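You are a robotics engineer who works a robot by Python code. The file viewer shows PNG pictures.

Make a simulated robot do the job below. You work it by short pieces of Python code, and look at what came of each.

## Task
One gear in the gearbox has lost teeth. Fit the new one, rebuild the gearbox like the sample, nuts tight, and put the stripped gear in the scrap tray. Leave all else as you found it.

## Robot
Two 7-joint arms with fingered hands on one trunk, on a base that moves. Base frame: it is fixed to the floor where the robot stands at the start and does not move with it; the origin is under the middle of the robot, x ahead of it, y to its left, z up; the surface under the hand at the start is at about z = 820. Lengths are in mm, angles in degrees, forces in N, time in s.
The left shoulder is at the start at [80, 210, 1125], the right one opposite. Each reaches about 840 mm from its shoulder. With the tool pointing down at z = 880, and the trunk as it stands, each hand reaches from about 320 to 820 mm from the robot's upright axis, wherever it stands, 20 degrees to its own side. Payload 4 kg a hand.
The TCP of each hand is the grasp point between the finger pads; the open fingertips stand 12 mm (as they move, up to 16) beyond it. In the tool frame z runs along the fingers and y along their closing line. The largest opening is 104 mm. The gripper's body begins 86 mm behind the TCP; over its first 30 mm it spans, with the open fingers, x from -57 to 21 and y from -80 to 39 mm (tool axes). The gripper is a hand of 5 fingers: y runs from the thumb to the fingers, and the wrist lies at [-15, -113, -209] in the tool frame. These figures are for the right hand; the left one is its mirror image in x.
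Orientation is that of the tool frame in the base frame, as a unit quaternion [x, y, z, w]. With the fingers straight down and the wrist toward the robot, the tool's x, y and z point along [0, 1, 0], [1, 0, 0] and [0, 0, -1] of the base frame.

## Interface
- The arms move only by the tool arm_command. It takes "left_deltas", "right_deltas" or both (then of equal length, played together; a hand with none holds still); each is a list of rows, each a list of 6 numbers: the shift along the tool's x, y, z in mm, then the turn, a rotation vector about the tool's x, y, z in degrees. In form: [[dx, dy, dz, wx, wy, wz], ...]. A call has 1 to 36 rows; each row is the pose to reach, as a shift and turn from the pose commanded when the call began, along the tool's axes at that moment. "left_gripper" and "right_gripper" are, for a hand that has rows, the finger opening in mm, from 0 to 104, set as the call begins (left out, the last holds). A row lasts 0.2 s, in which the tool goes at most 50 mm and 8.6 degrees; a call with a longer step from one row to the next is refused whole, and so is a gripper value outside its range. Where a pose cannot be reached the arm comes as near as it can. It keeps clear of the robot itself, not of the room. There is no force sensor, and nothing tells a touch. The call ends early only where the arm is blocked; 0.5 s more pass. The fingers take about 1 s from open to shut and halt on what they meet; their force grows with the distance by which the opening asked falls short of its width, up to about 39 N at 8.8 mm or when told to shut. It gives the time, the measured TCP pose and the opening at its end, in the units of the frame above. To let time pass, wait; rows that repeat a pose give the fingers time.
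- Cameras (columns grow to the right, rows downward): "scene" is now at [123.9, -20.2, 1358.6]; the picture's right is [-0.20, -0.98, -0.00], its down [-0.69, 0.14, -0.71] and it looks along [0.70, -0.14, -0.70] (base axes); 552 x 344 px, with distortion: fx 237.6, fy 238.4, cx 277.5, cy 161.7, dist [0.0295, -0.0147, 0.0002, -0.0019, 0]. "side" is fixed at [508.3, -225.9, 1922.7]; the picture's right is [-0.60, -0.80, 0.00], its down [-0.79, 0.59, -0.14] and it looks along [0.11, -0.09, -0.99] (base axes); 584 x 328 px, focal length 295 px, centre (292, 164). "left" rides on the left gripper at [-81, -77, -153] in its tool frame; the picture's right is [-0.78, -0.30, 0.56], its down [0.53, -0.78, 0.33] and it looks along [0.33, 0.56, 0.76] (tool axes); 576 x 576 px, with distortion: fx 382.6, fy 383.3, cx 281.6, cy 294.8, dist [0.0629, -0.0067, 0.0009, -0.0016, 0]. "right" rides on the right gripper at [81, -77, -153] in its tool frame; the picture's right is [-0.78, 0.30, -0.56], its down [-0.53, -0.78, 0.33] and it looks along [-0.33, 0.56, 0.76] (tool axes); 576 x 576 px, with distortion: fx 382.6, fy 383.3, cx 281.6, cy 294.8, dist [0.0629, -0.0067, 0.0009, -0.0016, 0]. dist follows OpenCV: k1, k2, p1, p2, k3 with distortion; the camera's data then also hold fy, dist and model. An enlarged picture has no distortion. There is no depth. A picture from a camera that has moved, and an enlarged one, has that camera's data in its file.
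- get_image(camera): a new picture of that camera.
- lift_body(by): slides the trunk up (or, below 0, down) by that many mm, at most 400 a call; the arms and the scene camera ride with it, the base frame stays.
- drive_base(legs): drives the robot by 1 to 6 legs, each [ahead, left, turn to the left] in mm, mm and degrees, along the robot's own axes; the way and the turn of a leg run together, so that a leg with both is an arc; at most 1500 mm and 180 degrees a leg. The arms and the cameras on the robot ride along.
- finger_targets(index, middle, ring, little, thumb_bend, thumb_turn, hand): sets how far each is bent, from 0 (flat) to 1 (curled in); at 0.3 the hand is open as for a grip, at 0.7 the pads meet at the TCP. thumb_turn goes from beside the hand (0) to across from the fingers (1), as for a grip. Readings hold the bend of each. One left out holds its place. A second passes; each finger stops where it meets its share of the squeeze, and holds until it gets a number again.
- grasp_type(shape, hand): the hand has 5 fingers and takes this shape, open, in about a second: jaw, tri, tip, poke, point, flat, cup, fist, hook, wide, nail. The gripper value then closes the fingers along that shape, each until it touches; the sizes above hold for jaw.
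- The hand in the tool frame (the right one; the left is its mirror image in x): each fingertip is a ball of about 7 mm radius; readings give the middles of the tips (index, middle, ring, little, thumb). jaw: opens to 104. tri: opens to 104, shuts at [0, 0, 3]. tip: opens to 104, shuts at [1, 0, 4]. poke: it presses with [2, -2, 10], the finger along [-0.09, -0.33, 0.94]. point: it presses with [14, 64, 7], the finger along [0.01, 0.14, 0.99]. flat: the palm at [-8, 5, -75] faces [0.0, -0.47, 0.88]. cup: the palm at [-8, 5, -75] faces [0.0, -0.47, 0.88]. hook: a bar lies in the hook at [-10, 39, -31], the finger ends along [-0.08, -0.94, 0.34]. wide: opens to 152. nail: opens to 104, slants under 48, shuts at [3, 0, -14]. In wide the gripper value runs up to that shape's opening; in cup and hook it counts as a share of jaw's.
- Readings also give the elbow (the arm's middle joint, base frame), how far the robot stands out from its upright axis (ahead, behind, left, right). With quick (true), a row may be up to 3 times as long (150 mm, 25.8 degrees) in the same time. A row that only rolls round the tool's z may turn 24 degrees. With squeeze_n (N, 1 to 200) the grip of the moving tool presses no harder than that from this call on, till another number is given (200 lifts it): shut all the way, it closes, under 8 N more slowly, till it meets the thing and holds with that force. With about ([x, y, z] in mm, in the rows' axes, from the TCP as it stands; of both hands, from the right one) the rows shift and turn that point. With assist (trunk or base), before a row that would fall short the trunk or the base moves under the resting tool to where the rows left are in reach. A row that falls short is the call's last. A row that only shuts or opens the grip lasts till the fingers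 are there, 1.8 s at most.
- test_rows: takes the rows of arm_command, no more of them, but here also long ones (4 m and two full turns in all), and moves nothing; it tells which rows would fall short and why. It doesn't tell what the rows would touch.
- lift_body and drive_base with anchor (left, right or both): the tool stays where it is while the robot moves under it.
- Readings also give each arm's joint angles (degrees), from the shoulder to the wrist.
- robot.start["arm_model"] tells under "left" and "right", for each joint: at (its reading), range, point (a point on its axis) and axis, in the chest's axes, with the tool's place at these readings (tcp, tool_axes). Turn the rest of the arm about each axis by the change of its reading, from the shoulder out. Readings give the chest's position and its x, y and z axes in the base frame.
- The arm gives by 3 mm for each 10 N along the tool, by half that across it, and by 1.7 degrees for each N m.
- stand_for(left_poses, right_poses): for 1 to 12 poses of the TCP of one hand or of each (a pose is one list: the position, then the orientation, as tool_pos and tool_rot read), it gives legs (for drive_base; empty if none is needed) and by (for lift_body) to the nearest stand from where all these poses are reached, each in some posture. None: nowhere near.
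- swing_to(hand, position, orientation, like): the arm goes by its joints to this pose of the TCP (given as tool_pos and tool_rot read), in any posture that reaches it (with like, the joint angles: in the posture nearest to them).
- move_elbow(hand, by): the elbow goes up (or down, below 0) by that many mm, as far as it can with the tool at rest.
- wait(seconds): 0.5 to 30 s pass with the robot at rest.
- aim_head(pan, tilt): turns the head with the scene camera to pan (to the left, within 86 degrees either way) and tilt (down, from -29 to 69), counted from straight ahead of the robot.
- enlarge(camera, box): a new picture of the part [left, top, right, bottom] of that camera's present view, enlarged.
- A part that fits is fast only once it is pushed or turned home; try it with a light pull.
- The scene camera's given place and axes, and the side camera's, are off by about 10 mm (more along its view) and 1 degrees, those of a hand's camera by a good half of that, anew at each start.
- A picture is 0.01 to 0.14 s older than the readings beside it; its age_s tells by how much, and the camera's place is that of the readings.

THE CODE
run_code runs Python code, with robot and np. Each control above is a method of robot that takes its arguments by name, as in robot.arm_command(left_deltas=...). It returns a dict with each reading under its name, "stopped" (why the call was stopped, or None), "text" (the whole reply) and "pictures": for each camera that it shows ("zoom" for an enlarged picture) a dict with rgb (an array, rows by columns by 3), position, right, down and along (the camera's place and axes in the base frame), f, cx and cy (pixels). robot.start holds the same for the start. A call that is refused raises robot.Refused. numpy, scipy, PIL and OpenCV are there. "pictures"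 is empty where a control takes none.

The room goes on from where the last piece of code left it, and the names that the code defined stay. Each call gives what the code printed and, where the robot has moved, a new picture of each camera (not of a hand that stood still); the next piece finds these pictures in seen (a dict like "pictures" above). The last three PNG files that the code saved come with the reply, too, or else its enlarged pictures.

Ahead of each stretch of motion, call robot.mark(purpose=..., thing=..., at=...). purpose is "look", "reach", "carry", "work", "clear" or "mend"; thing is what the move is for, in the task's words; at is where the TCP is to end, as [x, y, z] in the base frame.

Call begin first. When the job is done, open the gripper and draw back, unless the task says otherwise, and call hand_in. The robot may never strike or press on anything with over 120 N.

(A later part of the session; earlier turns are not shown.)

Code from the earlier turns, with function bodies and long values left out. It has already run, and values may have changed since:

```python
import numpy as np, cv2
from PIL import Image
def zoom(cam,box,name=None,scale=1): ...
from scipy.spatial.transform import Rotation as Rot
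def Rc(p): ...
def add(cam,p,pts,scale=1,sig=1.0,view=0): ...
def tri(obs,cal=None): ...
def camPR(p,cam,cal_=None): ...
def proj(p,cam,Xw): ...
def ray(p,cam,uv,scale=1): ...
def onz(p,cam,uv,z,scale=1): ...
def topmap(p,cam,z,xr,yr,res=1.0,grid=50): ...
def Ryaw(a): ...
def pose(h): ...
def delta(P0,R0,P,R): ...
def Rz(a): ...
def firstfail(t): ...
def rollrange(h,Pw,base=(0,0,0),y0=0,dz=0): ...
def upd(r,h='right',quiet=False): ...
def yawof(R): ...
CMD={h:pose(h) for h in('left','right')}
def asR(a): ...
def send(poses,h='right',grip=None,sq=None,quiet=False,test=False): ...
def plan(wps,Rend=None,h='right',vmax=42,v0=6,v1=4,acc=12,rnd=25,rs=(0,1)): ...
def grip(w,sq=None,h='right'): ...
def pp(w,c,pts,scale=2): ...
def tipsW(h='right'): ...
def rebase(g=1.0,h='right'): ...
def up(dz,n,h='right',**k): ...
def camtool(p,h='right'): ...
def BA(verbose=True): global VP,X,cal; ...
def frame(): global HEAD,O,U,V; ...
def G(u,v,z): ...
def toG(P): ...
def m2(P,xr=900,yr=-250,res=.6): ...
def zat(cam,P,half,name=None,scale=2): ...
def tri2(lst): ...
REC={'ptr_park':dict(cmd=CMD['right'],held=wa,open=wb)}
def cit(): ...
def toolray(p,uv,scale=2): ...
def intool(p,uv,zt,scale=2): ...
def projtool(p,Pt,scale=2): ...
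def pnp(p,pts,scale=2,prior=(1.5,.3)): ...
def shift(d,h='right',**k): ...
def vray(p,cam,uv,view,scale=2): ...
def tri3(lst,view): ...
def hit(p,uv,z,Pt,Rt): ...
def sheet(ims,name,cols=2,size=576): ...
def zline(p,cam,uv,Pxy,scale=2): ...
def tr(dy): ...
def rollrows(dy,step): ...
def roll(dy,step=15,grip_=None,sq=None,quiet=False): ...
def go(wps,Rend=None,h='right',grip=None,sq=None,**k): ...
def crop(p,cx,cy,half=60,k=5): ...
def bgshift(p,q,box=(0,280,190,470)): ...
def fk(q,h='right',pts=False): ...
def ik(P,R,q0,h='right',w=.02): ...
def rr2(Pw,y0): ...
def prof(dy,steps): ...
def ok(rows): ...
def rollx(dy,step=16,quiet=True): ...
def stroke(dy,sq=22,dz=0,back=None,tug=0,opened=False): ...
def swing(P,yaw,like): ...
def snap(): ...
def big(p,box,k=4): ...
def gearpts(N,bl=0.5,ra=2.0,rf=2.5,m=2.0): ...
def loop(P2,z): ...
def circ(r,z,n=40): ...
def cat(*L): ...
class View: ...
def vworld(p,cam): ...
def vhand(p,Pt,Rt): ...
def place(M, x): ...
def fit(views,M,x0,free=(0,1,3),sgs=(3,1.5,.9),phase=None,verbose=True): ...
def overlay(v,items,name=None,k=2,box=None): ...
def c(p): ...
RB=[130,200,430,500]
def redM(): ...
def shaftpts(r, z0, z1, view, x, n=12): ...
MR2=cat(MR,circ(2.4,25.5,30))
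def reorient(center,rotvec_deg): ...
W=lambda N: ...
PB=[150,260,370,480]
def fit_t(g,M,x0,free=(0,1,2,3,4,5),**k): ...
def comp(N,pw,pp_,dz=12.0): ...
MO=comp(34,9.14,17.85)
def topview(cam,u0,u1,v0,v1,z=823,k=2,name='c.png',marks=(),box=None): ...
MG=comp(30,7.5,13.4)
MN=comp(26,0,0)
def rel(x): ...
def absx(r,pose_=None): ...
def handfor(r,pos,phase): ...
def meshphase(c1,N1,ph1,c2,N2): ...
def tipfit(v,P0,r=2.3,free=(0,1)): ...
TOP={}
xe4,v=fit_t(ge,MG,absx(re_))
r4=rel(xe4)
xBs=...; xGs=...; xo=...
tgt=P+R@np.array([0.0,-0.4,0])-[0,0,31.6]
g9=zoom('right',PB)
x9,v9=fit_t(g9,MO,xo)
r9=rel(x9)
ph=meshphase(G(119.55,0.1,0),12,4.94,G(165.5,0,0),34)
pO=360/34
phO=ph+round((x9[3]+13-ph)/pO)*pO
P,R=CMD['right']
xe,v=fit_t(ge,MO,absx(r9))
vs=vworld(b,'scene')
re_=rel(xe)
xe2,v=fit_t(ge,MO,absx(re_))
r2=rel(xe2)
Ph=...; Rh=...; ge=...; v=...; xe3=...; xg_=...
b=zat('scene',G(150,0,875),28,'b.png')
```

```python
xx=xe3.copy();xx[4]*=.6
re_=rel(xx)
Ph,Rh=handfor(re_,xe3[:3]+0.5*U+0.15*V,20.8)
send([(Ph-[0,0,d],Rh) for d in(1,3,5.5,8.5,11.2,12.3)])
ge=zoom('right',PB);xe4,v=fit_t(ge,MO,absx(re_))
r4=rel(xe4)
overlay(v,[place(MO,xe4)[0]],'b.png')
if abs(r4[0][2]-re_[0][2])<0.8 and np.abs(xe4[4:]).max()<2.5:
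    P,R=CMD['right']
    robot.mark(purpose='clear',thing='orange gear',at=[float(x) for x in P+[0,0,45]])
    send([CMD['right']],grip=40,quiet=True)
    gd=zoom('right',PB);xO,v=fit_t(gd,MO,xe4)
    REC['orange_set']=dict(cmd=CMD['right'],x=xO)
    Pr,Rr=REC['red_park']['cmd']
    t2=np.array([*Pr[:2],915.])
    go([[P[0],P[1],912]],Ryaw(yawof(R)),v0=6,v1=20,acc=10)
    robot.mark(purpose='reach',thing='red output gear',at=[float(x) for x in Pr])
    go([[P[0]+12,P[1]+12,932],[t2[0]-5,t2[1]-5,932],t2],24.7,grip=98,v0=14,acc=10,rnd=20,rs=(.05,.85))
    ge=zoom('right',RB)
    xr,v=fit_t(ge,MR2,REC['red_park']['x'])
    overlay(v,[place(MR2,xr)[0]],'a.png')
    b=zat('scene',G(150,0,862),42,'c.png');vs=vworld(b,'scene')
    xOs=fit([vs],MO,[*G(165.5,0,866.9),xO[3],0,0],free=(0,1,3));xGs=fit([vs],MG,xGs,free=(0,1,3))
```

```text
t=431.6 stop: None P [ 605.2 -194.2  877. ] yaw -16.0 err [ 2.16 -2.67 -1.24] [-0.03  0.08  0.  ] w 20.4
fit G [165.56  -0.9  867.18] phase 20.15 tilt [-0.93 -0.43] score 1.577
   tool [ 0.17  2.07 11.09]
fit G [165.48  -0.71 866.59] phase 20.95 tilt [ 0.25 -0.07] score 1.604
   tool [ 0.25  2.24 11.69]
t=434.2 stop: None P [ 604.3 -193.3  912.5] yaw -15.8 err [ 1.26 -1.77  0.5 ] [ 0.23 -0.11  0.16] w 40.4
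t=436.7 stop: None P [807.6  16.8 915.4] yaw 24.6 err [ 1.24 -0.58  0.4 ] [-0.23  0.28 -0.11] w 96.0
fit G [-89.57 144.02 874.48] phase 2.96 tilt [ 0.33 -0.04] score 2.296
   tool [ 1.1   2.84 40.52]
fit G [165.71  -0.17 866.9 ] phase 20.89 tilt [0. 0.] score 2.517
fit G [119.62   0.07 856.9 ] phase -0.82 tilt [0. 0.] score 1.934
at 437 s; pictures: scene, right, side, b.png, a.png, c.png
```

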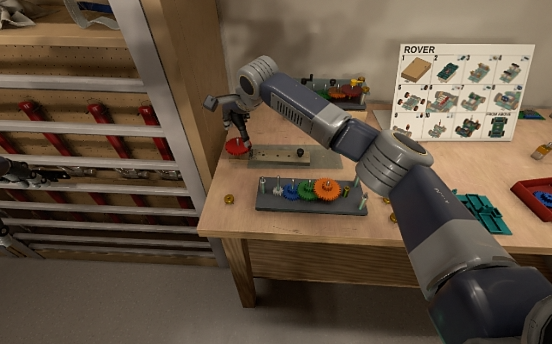

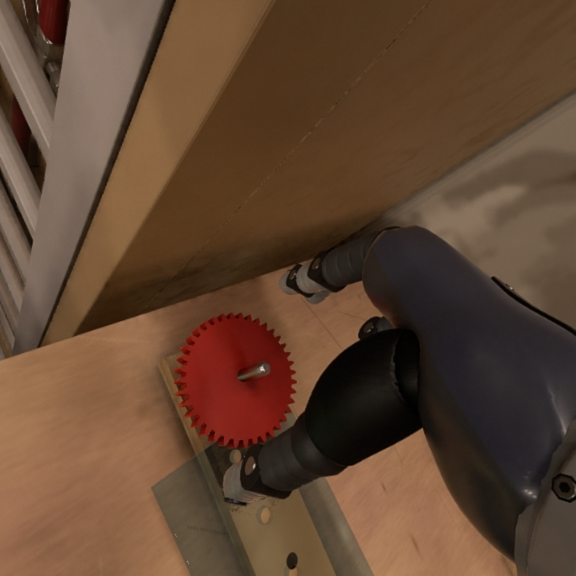

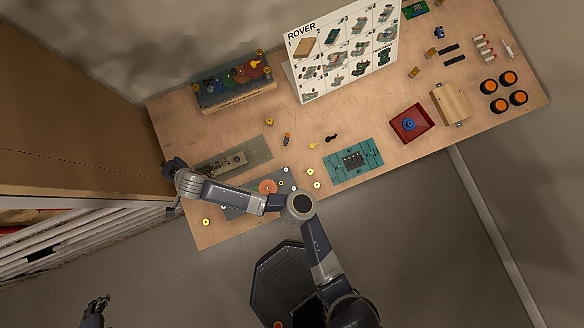

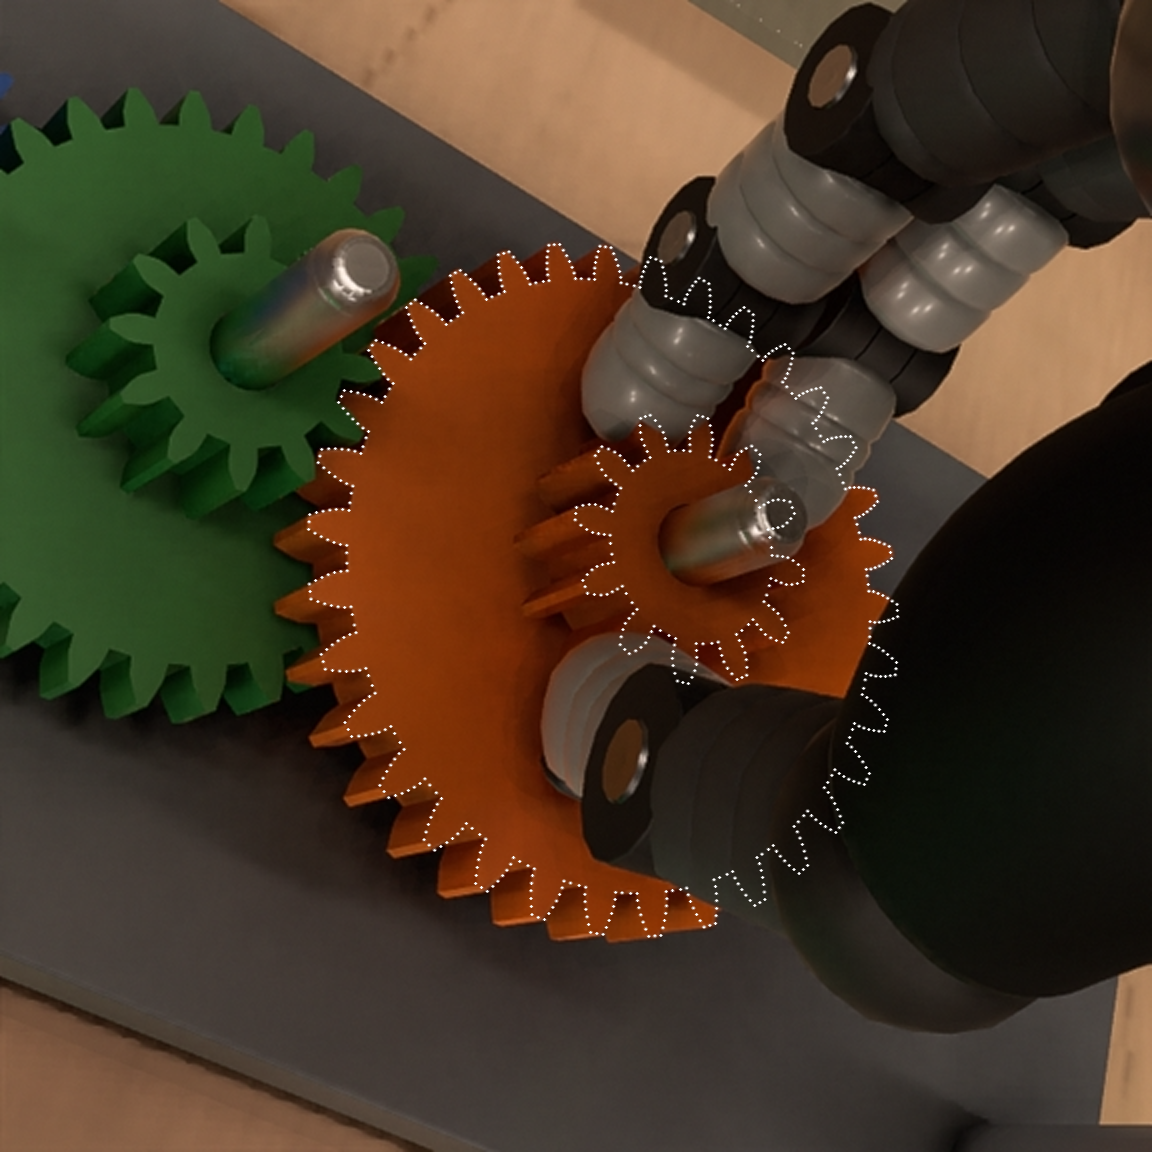

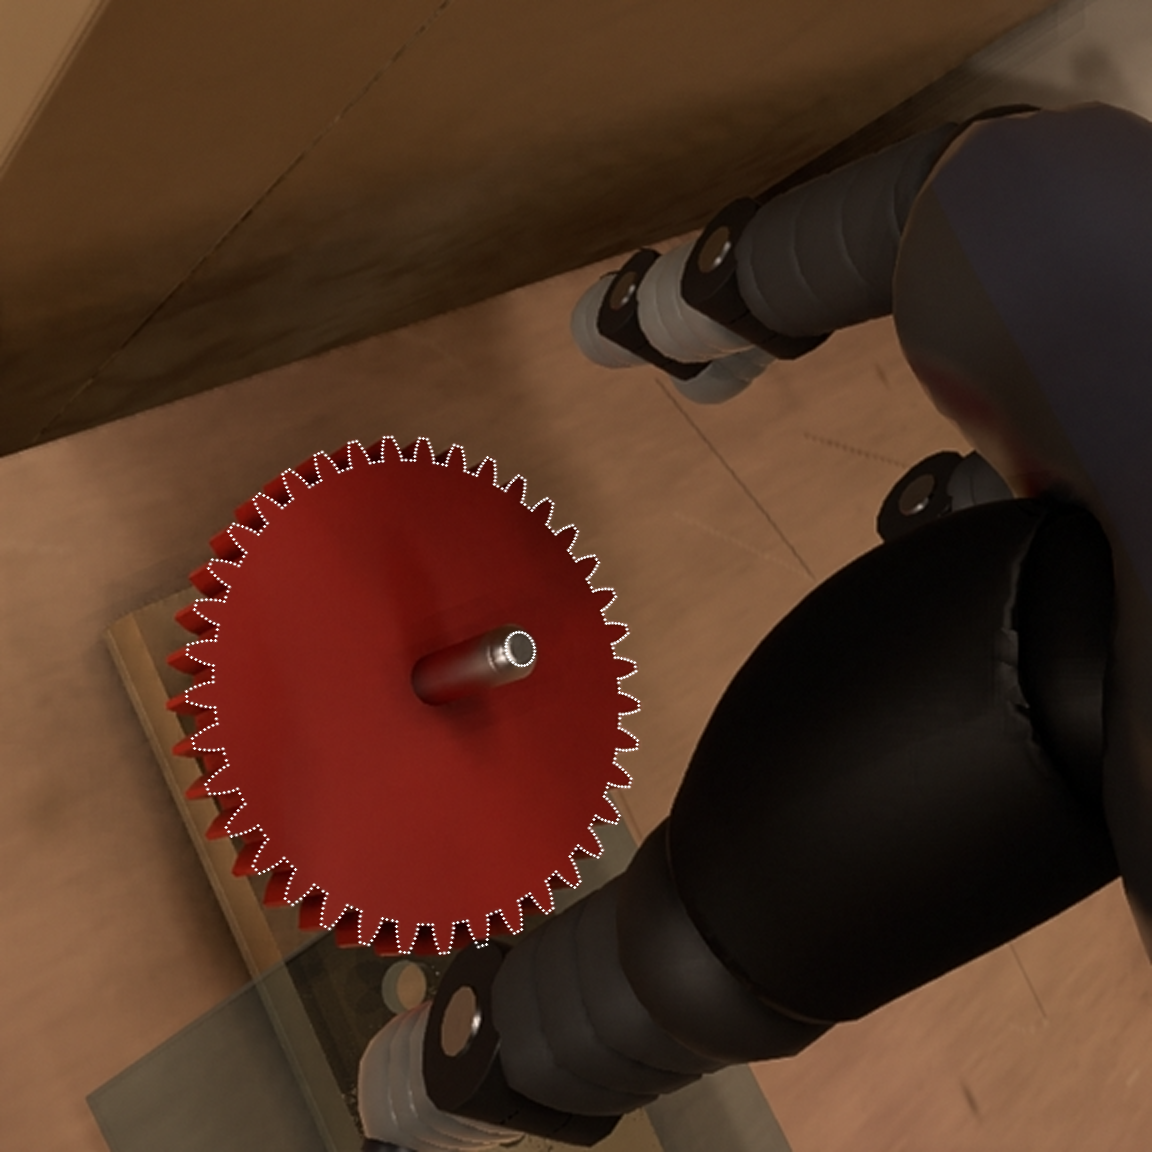

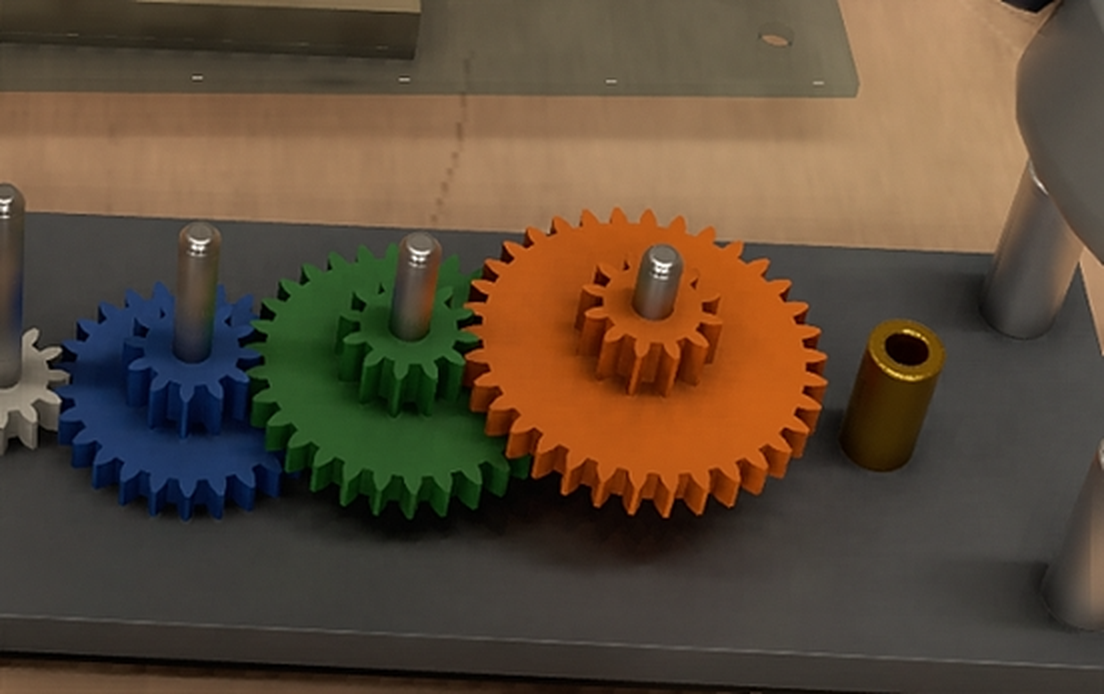

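```python
sl=zat('scene',G(216,0,856),16);vsl=vworld(sl,'scene')
def arc(r,z,a0,a1,n=24):
    a=np.radians(np.linspace(a0,a1,n));return np.c_[r*np.cos(a),r*np.sin(a),np.full(n,z)],np.c_[-np.sin(a),np.cos(a),0*a]
x0=np.r_[G(216.5,-0.6,839),0,0,0]
best=None
for ro in(7.0,7.25,7.5):
  for h in(29,29.5,30,30.5):
    sp=shaftpts(ro,2,h-2,vsl,x0);M=cat((sp[0]-x0[:3],sp[1]),arc(ro,0,70,240),circ(4.3,h),arc(ro-.3,h-.3,-110,60))
    x=fit([vsl],M,x0,free=(0,1),sgs=(2,1),verbose=False);s_=vsl.score(*place(M,x),1)
    if best is None or s_>best[0]: best=(s_,ro,h,x,M)
print(best[:3],toG(best[3][:3]));SL=best[3][:3].copy()
overlay(vsl,[place(best[4],best[3])[0]],'b.png')
P,R=CMD['right'];Pr,Rr=REC['red_park']['cmd']
tgt=np.array([P[0],P[1],874.3])
go([tgt],Ryaw(24.8),v0=6,v1=3,acc=7)
g8=zoom('right',RB);x8,v8=fit_t(g8,MR2,xr)
grip(60,16)
g9=zoom('right',RB);x9,v9=fit_t(g9,MR2,x8)
overlay(v9,[place(MR2,x9)[0]],'a.png')
```

```text
(np.float64(2.2339503575887676), 7.5, 29.5) [216.8    0.22 839.  ]
t=437.9 stop: None P [807.3  16.  873.9] yaw 24.6 err [ 0.94 -1.38 -0.4 ] [-0.03  0.16 -0.21] w 96.0
fit G [-89.25 143.13 875.07] phase 3.04 tilt [0.32 0.35] score 1.733
   tool [ 1.4   1.95 -0.77]
t=439.2 stop: None P [807.5  15.9 873.7] yaw 24.6 err [ 1.14 -1.48 -0.6 ] [-0.23  0.28 -0.21] w 71.4
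 tips [9.4, 43.7, 3.7] [-9.7, 43.8, 4.8] [-0.2, -42.7, 2.7]
fit G [-89.6  142.81 875.44] phase 1.94 tilt [-0.26  0.36] score 1.633
   tool [ 1.87  1.93 -1.14]
at 439 s; pictures: scene, right, side, b.png, a.png
```

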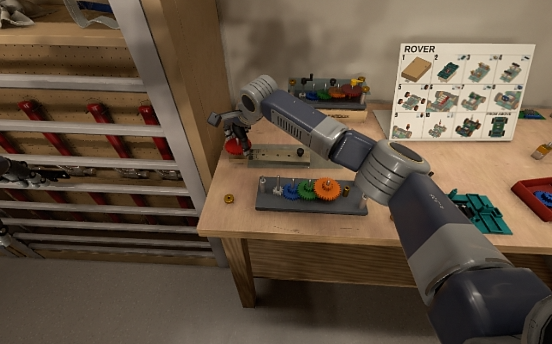

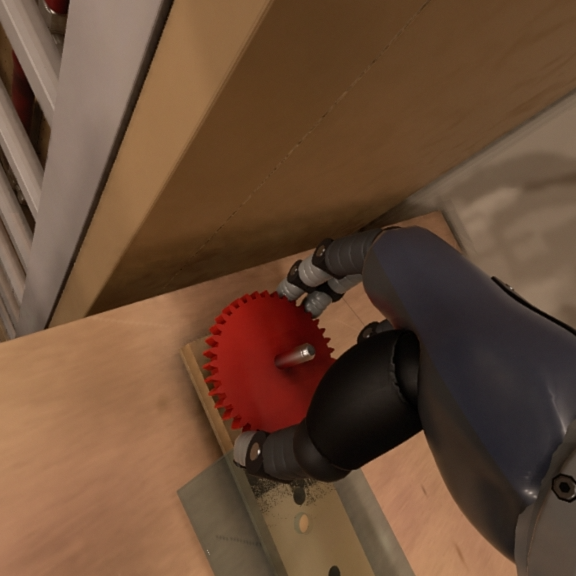

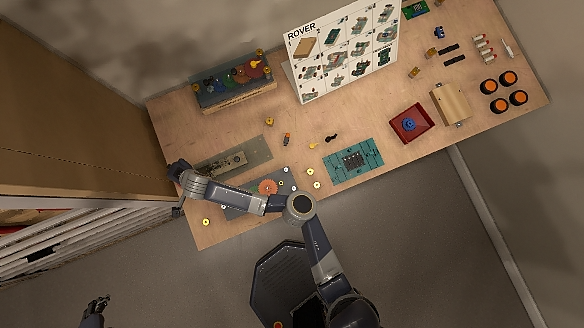

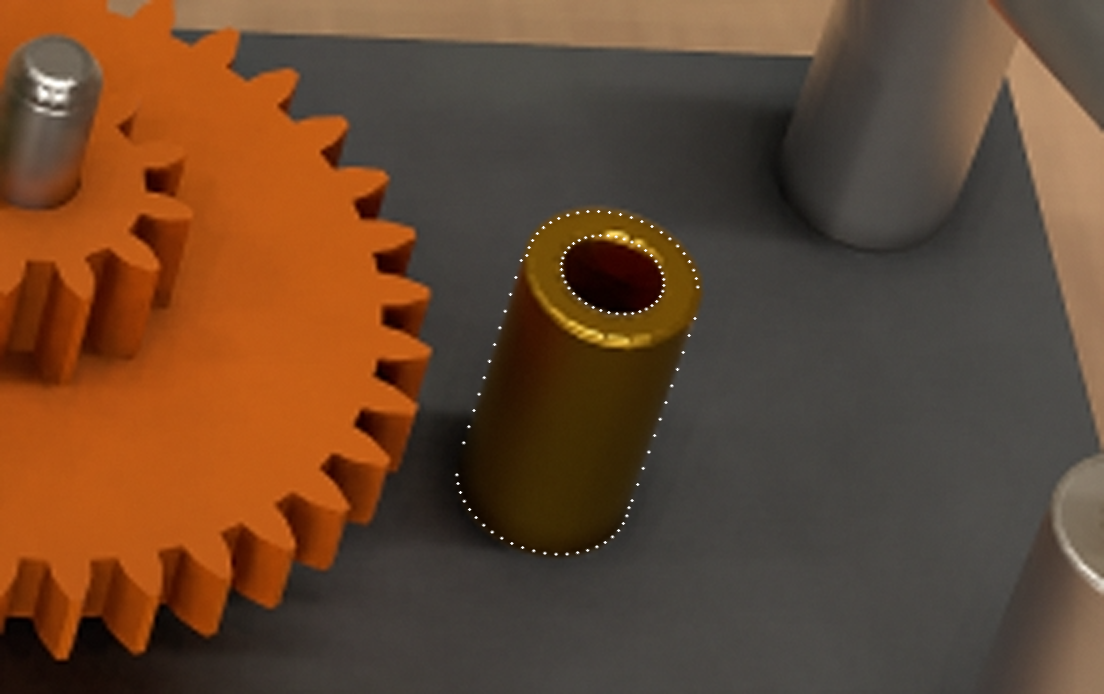

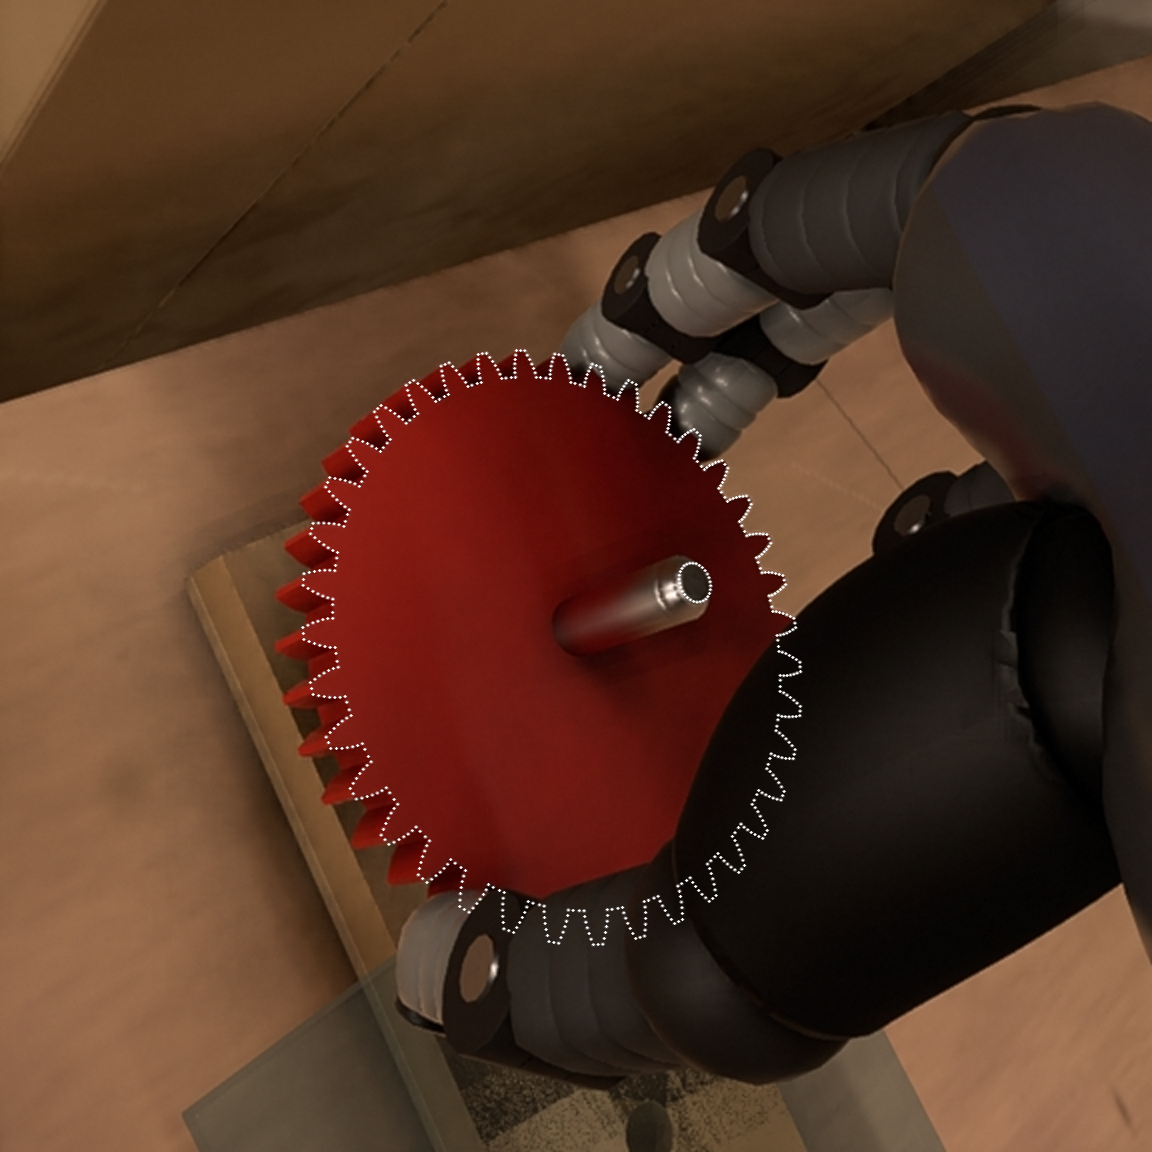

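```python
r9=rel(x9);pR=360/38
ph=meshphase(G(165.7,-0.1,0),12,29.6,G(215.8,0,0),38);print('wanted',ph)
phR=ph+round((x9[3]-39-ph)/pR)*pR;print(phR)
Ph,Rh=handfor(r9,[SL[0]-.3*V[0],SL[1]-.3*V[1],868.5+49+9],phR);print(Ph,yawof(Rh))
P,R=CMD['right']
robot.mark(purpose='carry',thing='red output gear',at=[float(x) for x in Ph-[0,0,50]])
go([[P[0],P[1],935],[*G(120,45,0)[:2],955],[Ph[0],Ph[1],952],Ph],Rh,v0=3,acc=7,rnd=24,rs=(.18,.88),vmax=38)
ge=zoom('right',RB);xe,v=fit_t(ge,MR2,absx(r9))
b=zat('scene',G(205,0,895),36,'b.png');vs=vworld(b,'scene')
xs=fit([vs],W(38),xe,free=(0,1,3))
xo_=fit([v],MO,xOs,free=(0,1,2,3))
overlay(v,[place(MR2,xe)[0],place(MO,xo_)[0]],'a.png')
print('orange by scene',toG(xOs[:3]))
```

```text
wanted 0.4717173898943372
-37.42301945221092
[ 591.07 -243.22  925.34] -14.56777148537751
t=442.8 stop: None P [ 592.7 -245.6  925.6] yaw -14.6 err [ 1.63 -2.38  0.26] [-0.17  0.14 -0.07] w 73.7
fit G [217.11  -0.02 925.99] phase -36.87 tilt [-0.6  -0.11] score 1.739
   tool [ 1.57  1.98 -0.62]
fit G [217.39   0.19 925.99] phase -36.80 tilt [-0.6  -0.11] score 1.831
fit G [165.27  -0.58 867.  ] phase 20.97 tilt [0. 0.] score 1.627
orange by scene [165.71  -0.17 866.9 ]
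at 443 s; pictures: scene, right, side, b.png, a.png
```

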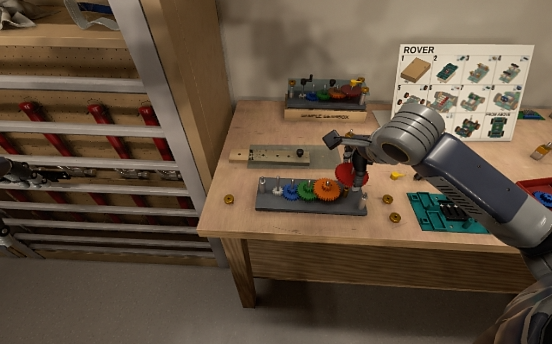

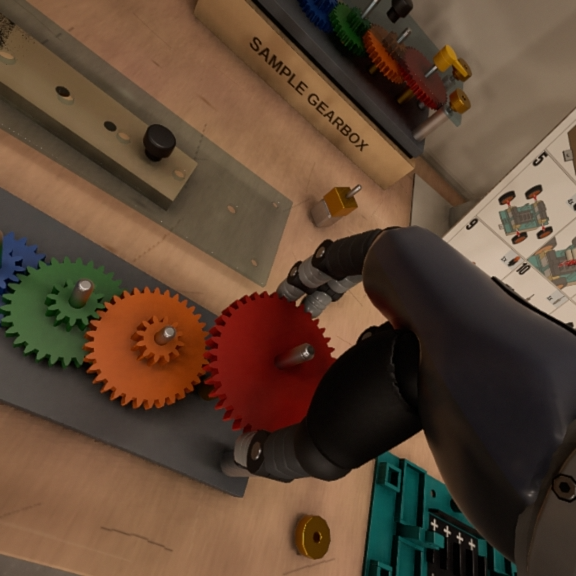

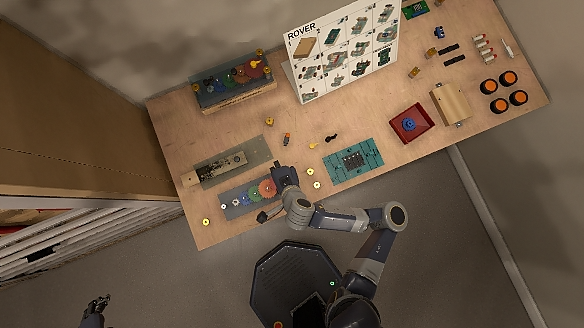

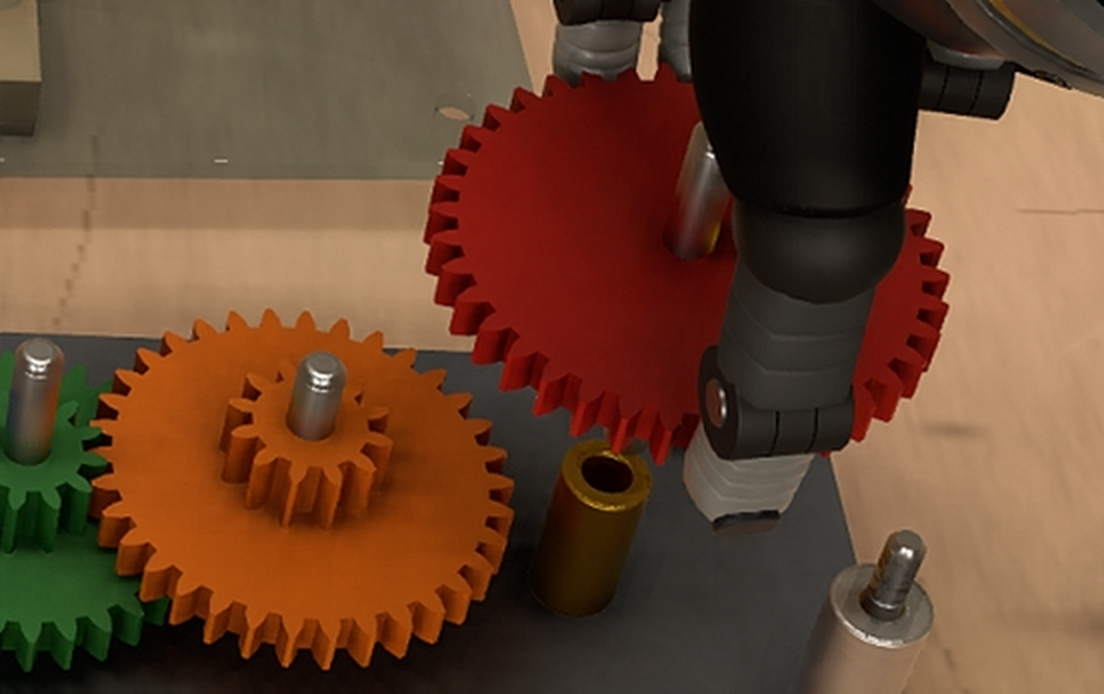

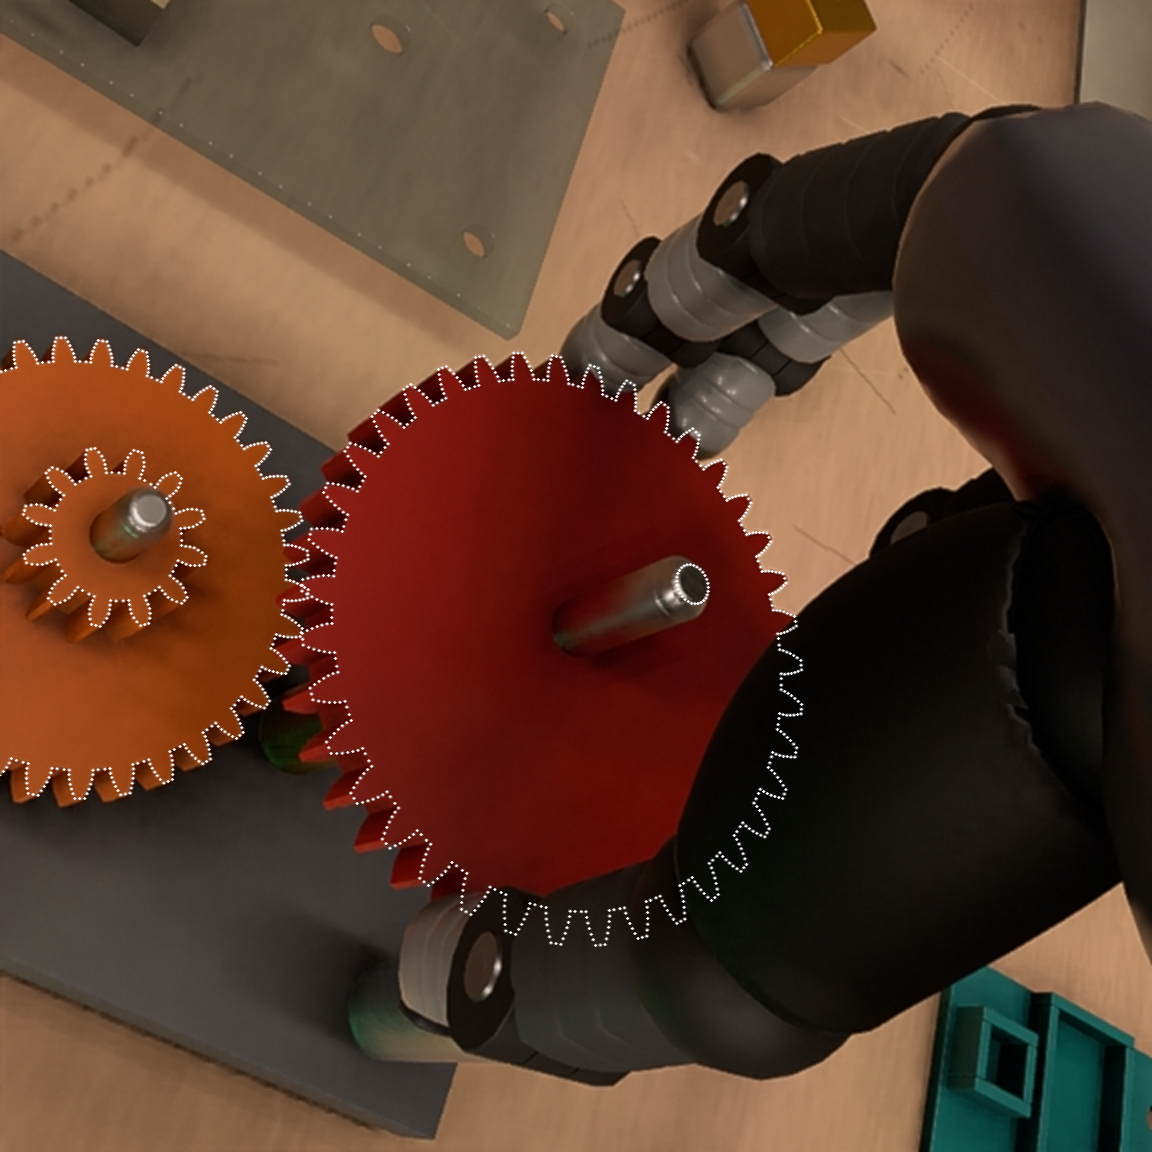

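```python
re_=rel(xe)
Ph,Rh=handfor(re_,xe[:3]-0.85*U-0.15*V,phR)
send([(Ph-[0,0,d],Rh) for d in(3,6.5,9.5,12.5,16)])
ge=zoom('right',RB);xe2,v=fit_t(ge,MR2,absx(re_))
b=zat('scene',G(205,0,885),30,'b.png');vs=vworld(b,'scene')
xs=fit([vs],W(38),xe2,free=(0,1,3))
xo_=fit([v],MO,xOs,free=(0,1,2,3))
overlay(vs,[place(best[4],best[3])[0]],'a.png')
```

```text
t=444.3 stop: None P [ 593.3 -243.8  916.5] yaw -15.1 err [ 2.18 -1.47  7.16] [-0.37 -0.67  0.01] w 73.5
fit G [216.27  -0.14 912.84] phase -37.31 tilt [-0.49  0.98] score 1.722
   tool [ 1.58  2.03 -3.47]
fit G [215.75   0.07 912.84] phase -36.08 tilt [-0.49  0.98] score 0.970
fit G [165.22  -1.81 860.15] phase 21.09 tilt [0. 0.] score 1.585
at 444 s; pictures: scene, right, side, b.png, a.png
```

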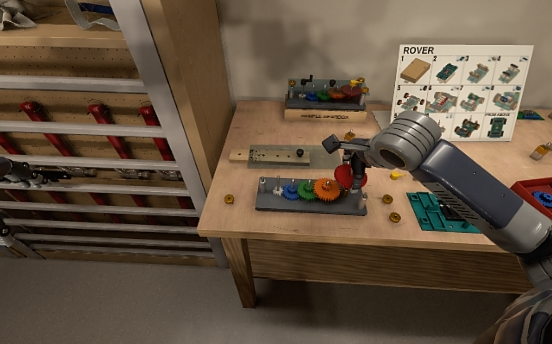

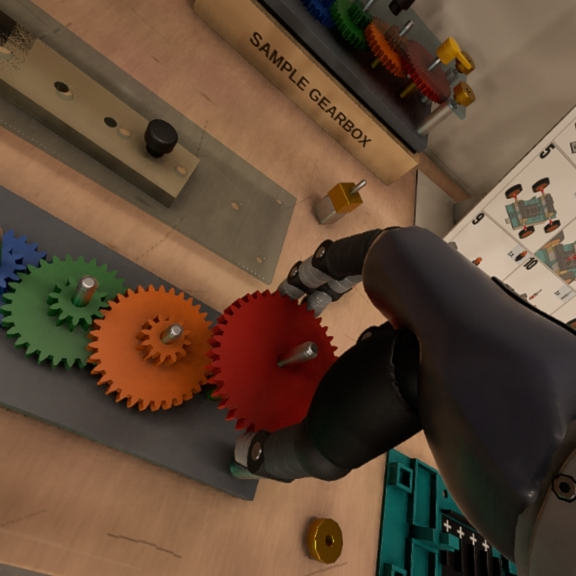

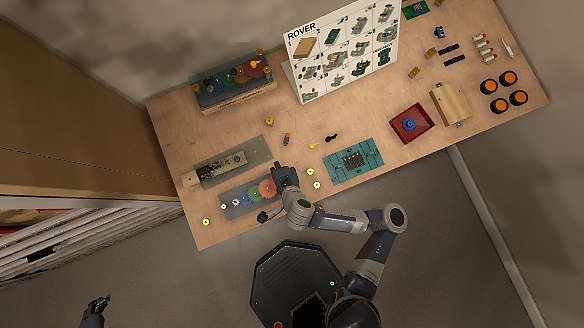

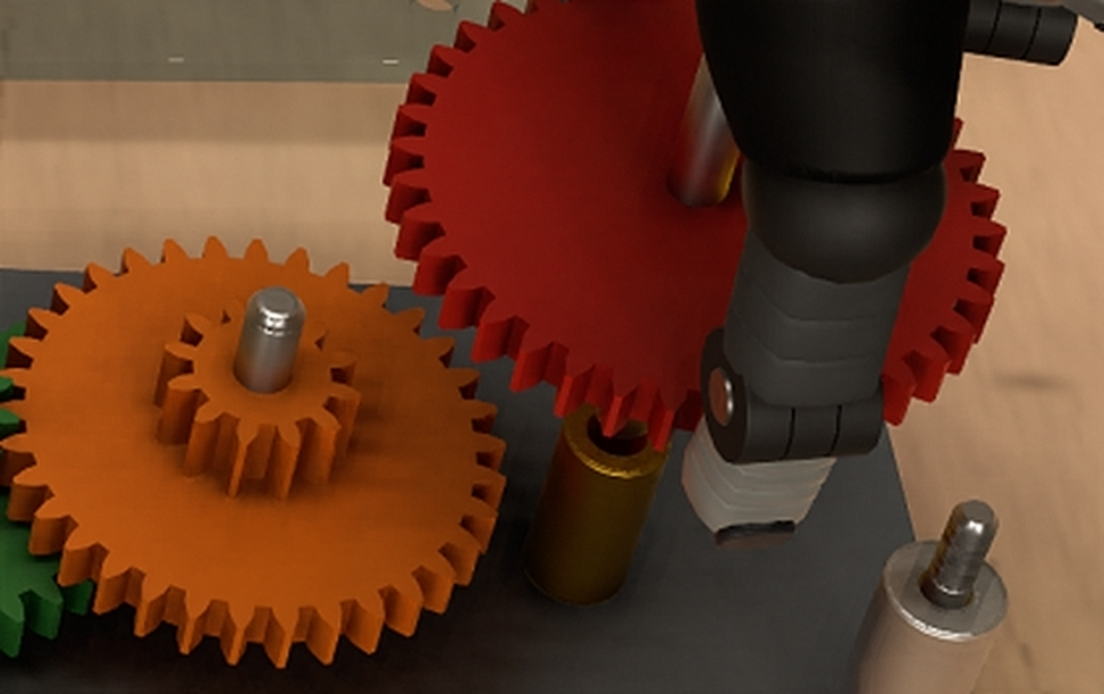

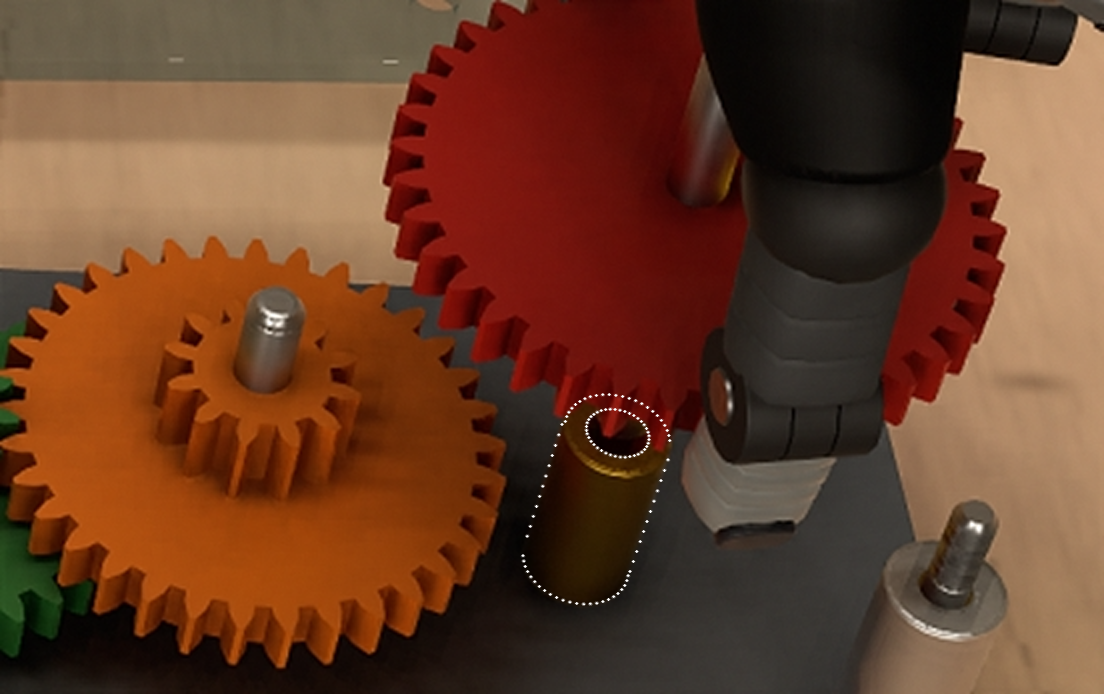

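```python
z1=zat('scene',G(217,0,871),7,'a.png');vz=vworld(z1,'scene')
im=z1['rgb'].astype(float);im=(np.clip(im/120,0,1)**.7*255).astype(np.uint8);Image.fromarray(im).resize((1104,694),Image.BICUBIC).save('a.png')
r2=rel(xe2)
# true hand pose from the orange gear
Pt,Rt=CMD['right'];Pm,Rm=pose('right');print('hand rot err',np.degrees(Rot.from_matrix(Rm@Rt.T).as_rotvec()))
v=vhand(ge,Pt+[0,-.8,7],Rm)
xo_=fit([v],MO,xOs,free=(0,1,2,3,4,5))
xx=fit([v],MR2,xe2+[0,0,7,0,0,0],free=(0,1,2,3,4,5))
ax=Rot.from_rotvec(np.radians([xx[4],xx[5],0])).apply([0,0,1]);foot=xx[:3]-51*ax;print('foot',toG(foot))
xs=fit([vs],W(38),xx,free=(0,1,3));xs=fit([vs],W(38),xs,free=(0,1,3,4,5))
overlay(vs,[place(MR2,xs)[0],place(circ(2.4,-51),xs)[0]],'b.png')
pp(z1,'scene',{'bore':SL+[0,0,29.5],'+2u':SL+[0,0,29.5]+2*U,'+2v':SL+[0,0,29.5]+2*V,'foot':foot})
overlay(v,[place(MR2,xx)[0],place(MO,xo_)[0]],'c.png')
```

```text
hand rot err [-0.37 -0.67  0.01]
fit G [165.27  -1.43 867.5 ] phase 21.04 tilt [ 0.07 -0.09] score 1.603
fit G [216.27  -0.17 919.85] phase -37.31 tilt [-0.9   0.33] score 1.722
foot [217.12  -0.26 868.86]
fit G [216.61   0.22 919.85] phase -37.56 tilt [-0.9   0.33] score 1.525
fit G [216.58   0.21 919.85] phase -37.38 tilt [-0.73 -0.08] score 1.558
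scene {'bore': [567.0, 381.0], '+2u': [591.0, 382.0], '+2v': [564.0, 363.0], 'foot': [573.0, 383.0]}
at 444 s; pictures: a.png, b.png, c.png
```

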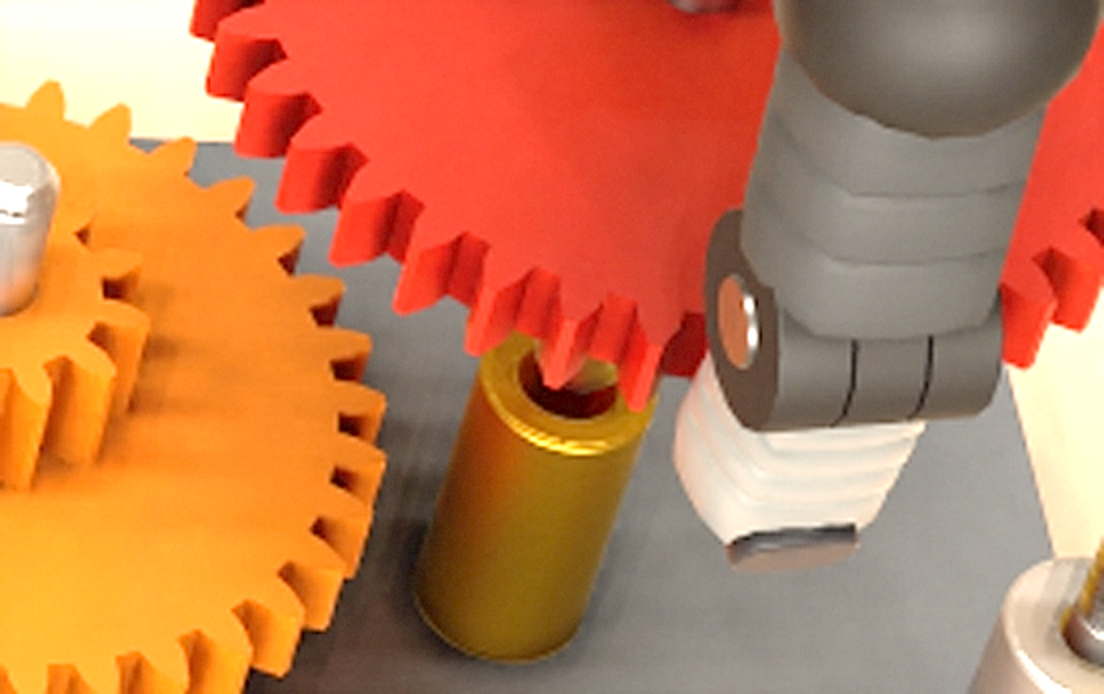

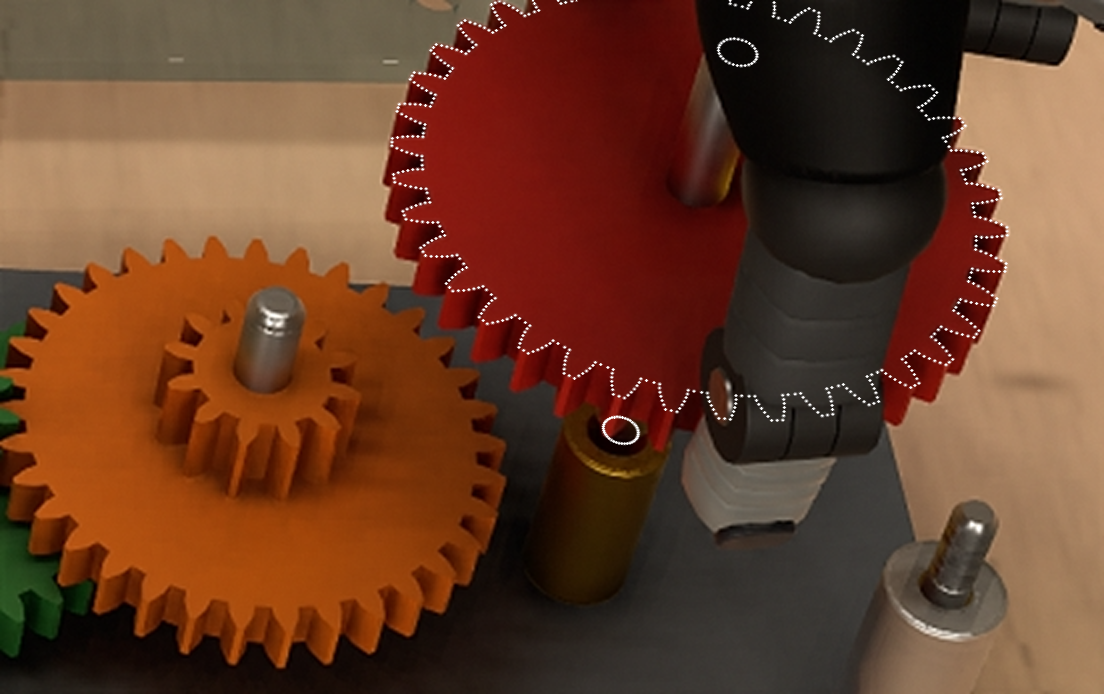

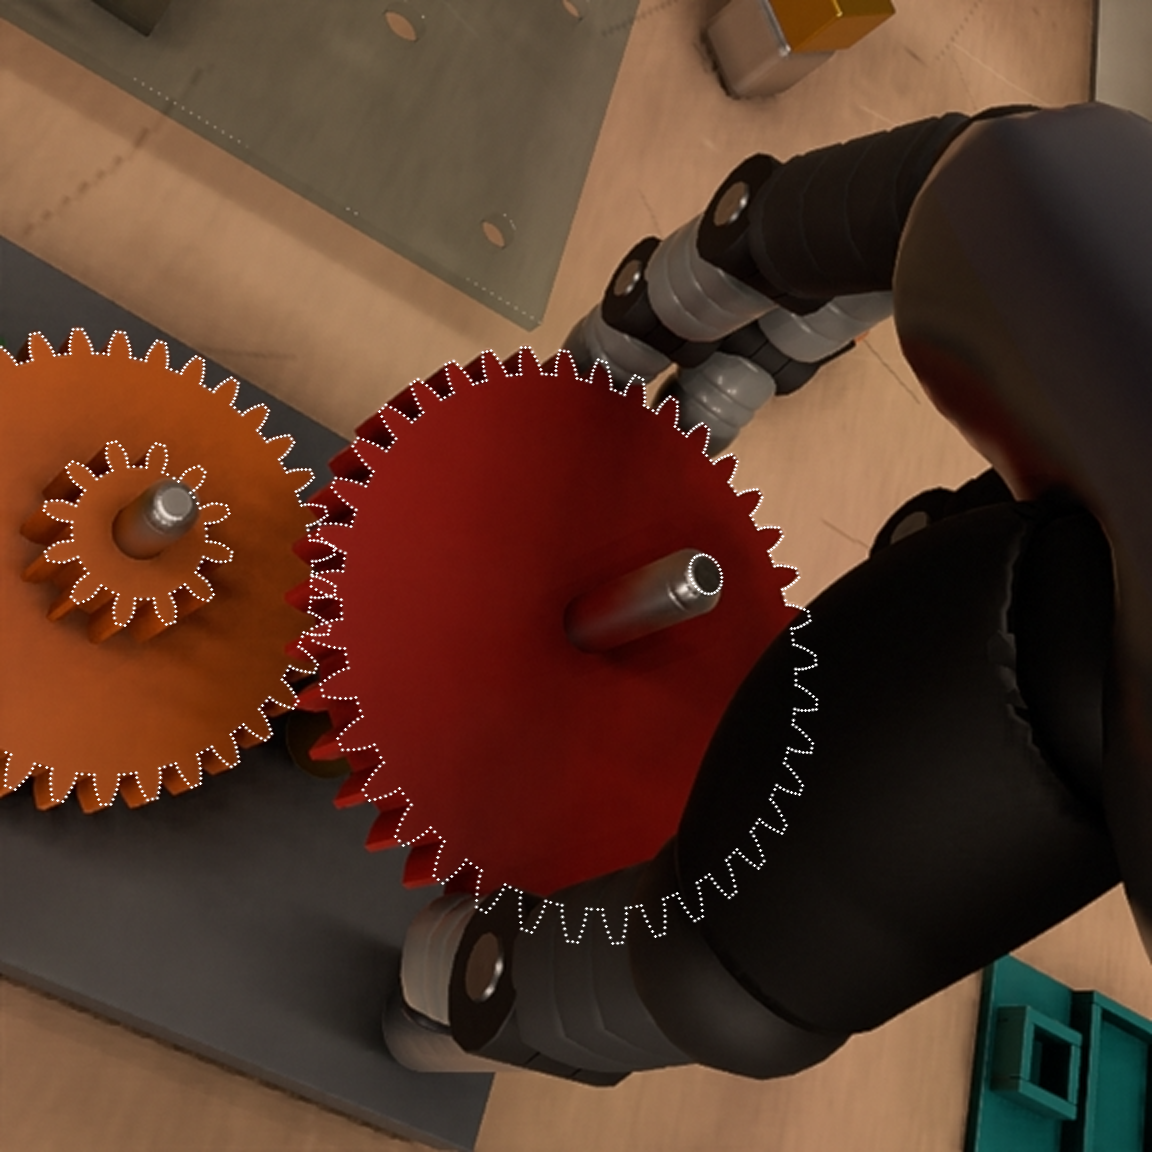

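```python
P,R=CMD['right']
robot.mark(purpose='mend',thing='red output gear',at=[float(x) for x in P+[0,0,11]])
send([(P+[0,0,5],R),(P+[0,0,9.5],R),(P+[0,0,10.7]-0.8*U-0.8*V,R)])
ge=zoom('right',RB);xe2,v=fit_t(ge,MR2,xe2+[0,0,9,0,0,0])
xo_=fit([v],MO,xOs,free=(0,1,2,3))
b=zat('scene',G(205,0,885),30);vs=vworld(b,'scene')
off=xOs[:3]-xo_[:3];print('off',off)
xt=xe2.copy();xt[:3]+=off
xs=fit([vs],W(38),xt,free=(0,1,3));xs2=fit([vs],W(38),xs,free=(0,1,3,4,5))
ax=Rot.from_rotvec(np.radians([xt[4],xt[5],0])).apply([0,0,1]);foot=xt[:3]-51*ax;print('foot',toG(foot),toG(xs[:3]-51*ax))
z1=zat('scene',G(217,0,865),7);vz=vworld(z1,'scene')
xsl=fit([vz],best[4],best[3],free=(0,1),sgs=(2,1))
im=z1['rgb'].astype(float);im=(np.clip(im/120,0,1)**.7*255).astype(np.uint8);Image.fromarray(im).resize((1104,694),Image.BICUBIC).save('a.png')
pp(z1,'scene',{'bore':xsl[:3]+[0,0,29.5],'foot':foot})
overlay(vz,[place(best[4],xsl)[0],place(circ(2.4,-51),xt)[0]],'b.png')
```

```text
t=445.4 stop: None P [ 592.3 -242.9  921.1] yaw -15.0 err [ 1.76 -1.54  1.06] [-0.22 -0.12  0.17] w 71.8
fit G [215.6   -0.96 921.94] phase -38.33 tilt [0.36 0.41] score 1.728
   tool [ 1.44  2.   -1.88]
fit G [165.4   -0.9  867.07] phase 20.92 tilt [0. 0.] score 1.605
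off [ 0.64 -0.47 -0.17]
fit G [215.87  -0.44 921.77] phase -38.22 tilt [0.36 0.41] score 1.485
fit G [215.9   -0.37 921.77] phase -38.27 tilt [ 0.08 -0.09] score 1.520
foot [215.68  -0.66 870.77] [215.65  -0.88 870.77]
fit G [216.85   0.24 839.  ] phase 0.00 tilt [0. 0.] score 1.701
scene {'bore': [568.0, 353.0], 'foot': [562.0, 344.0]}
at 445 s; pictures: scene, right, side, a.png, b.png
```

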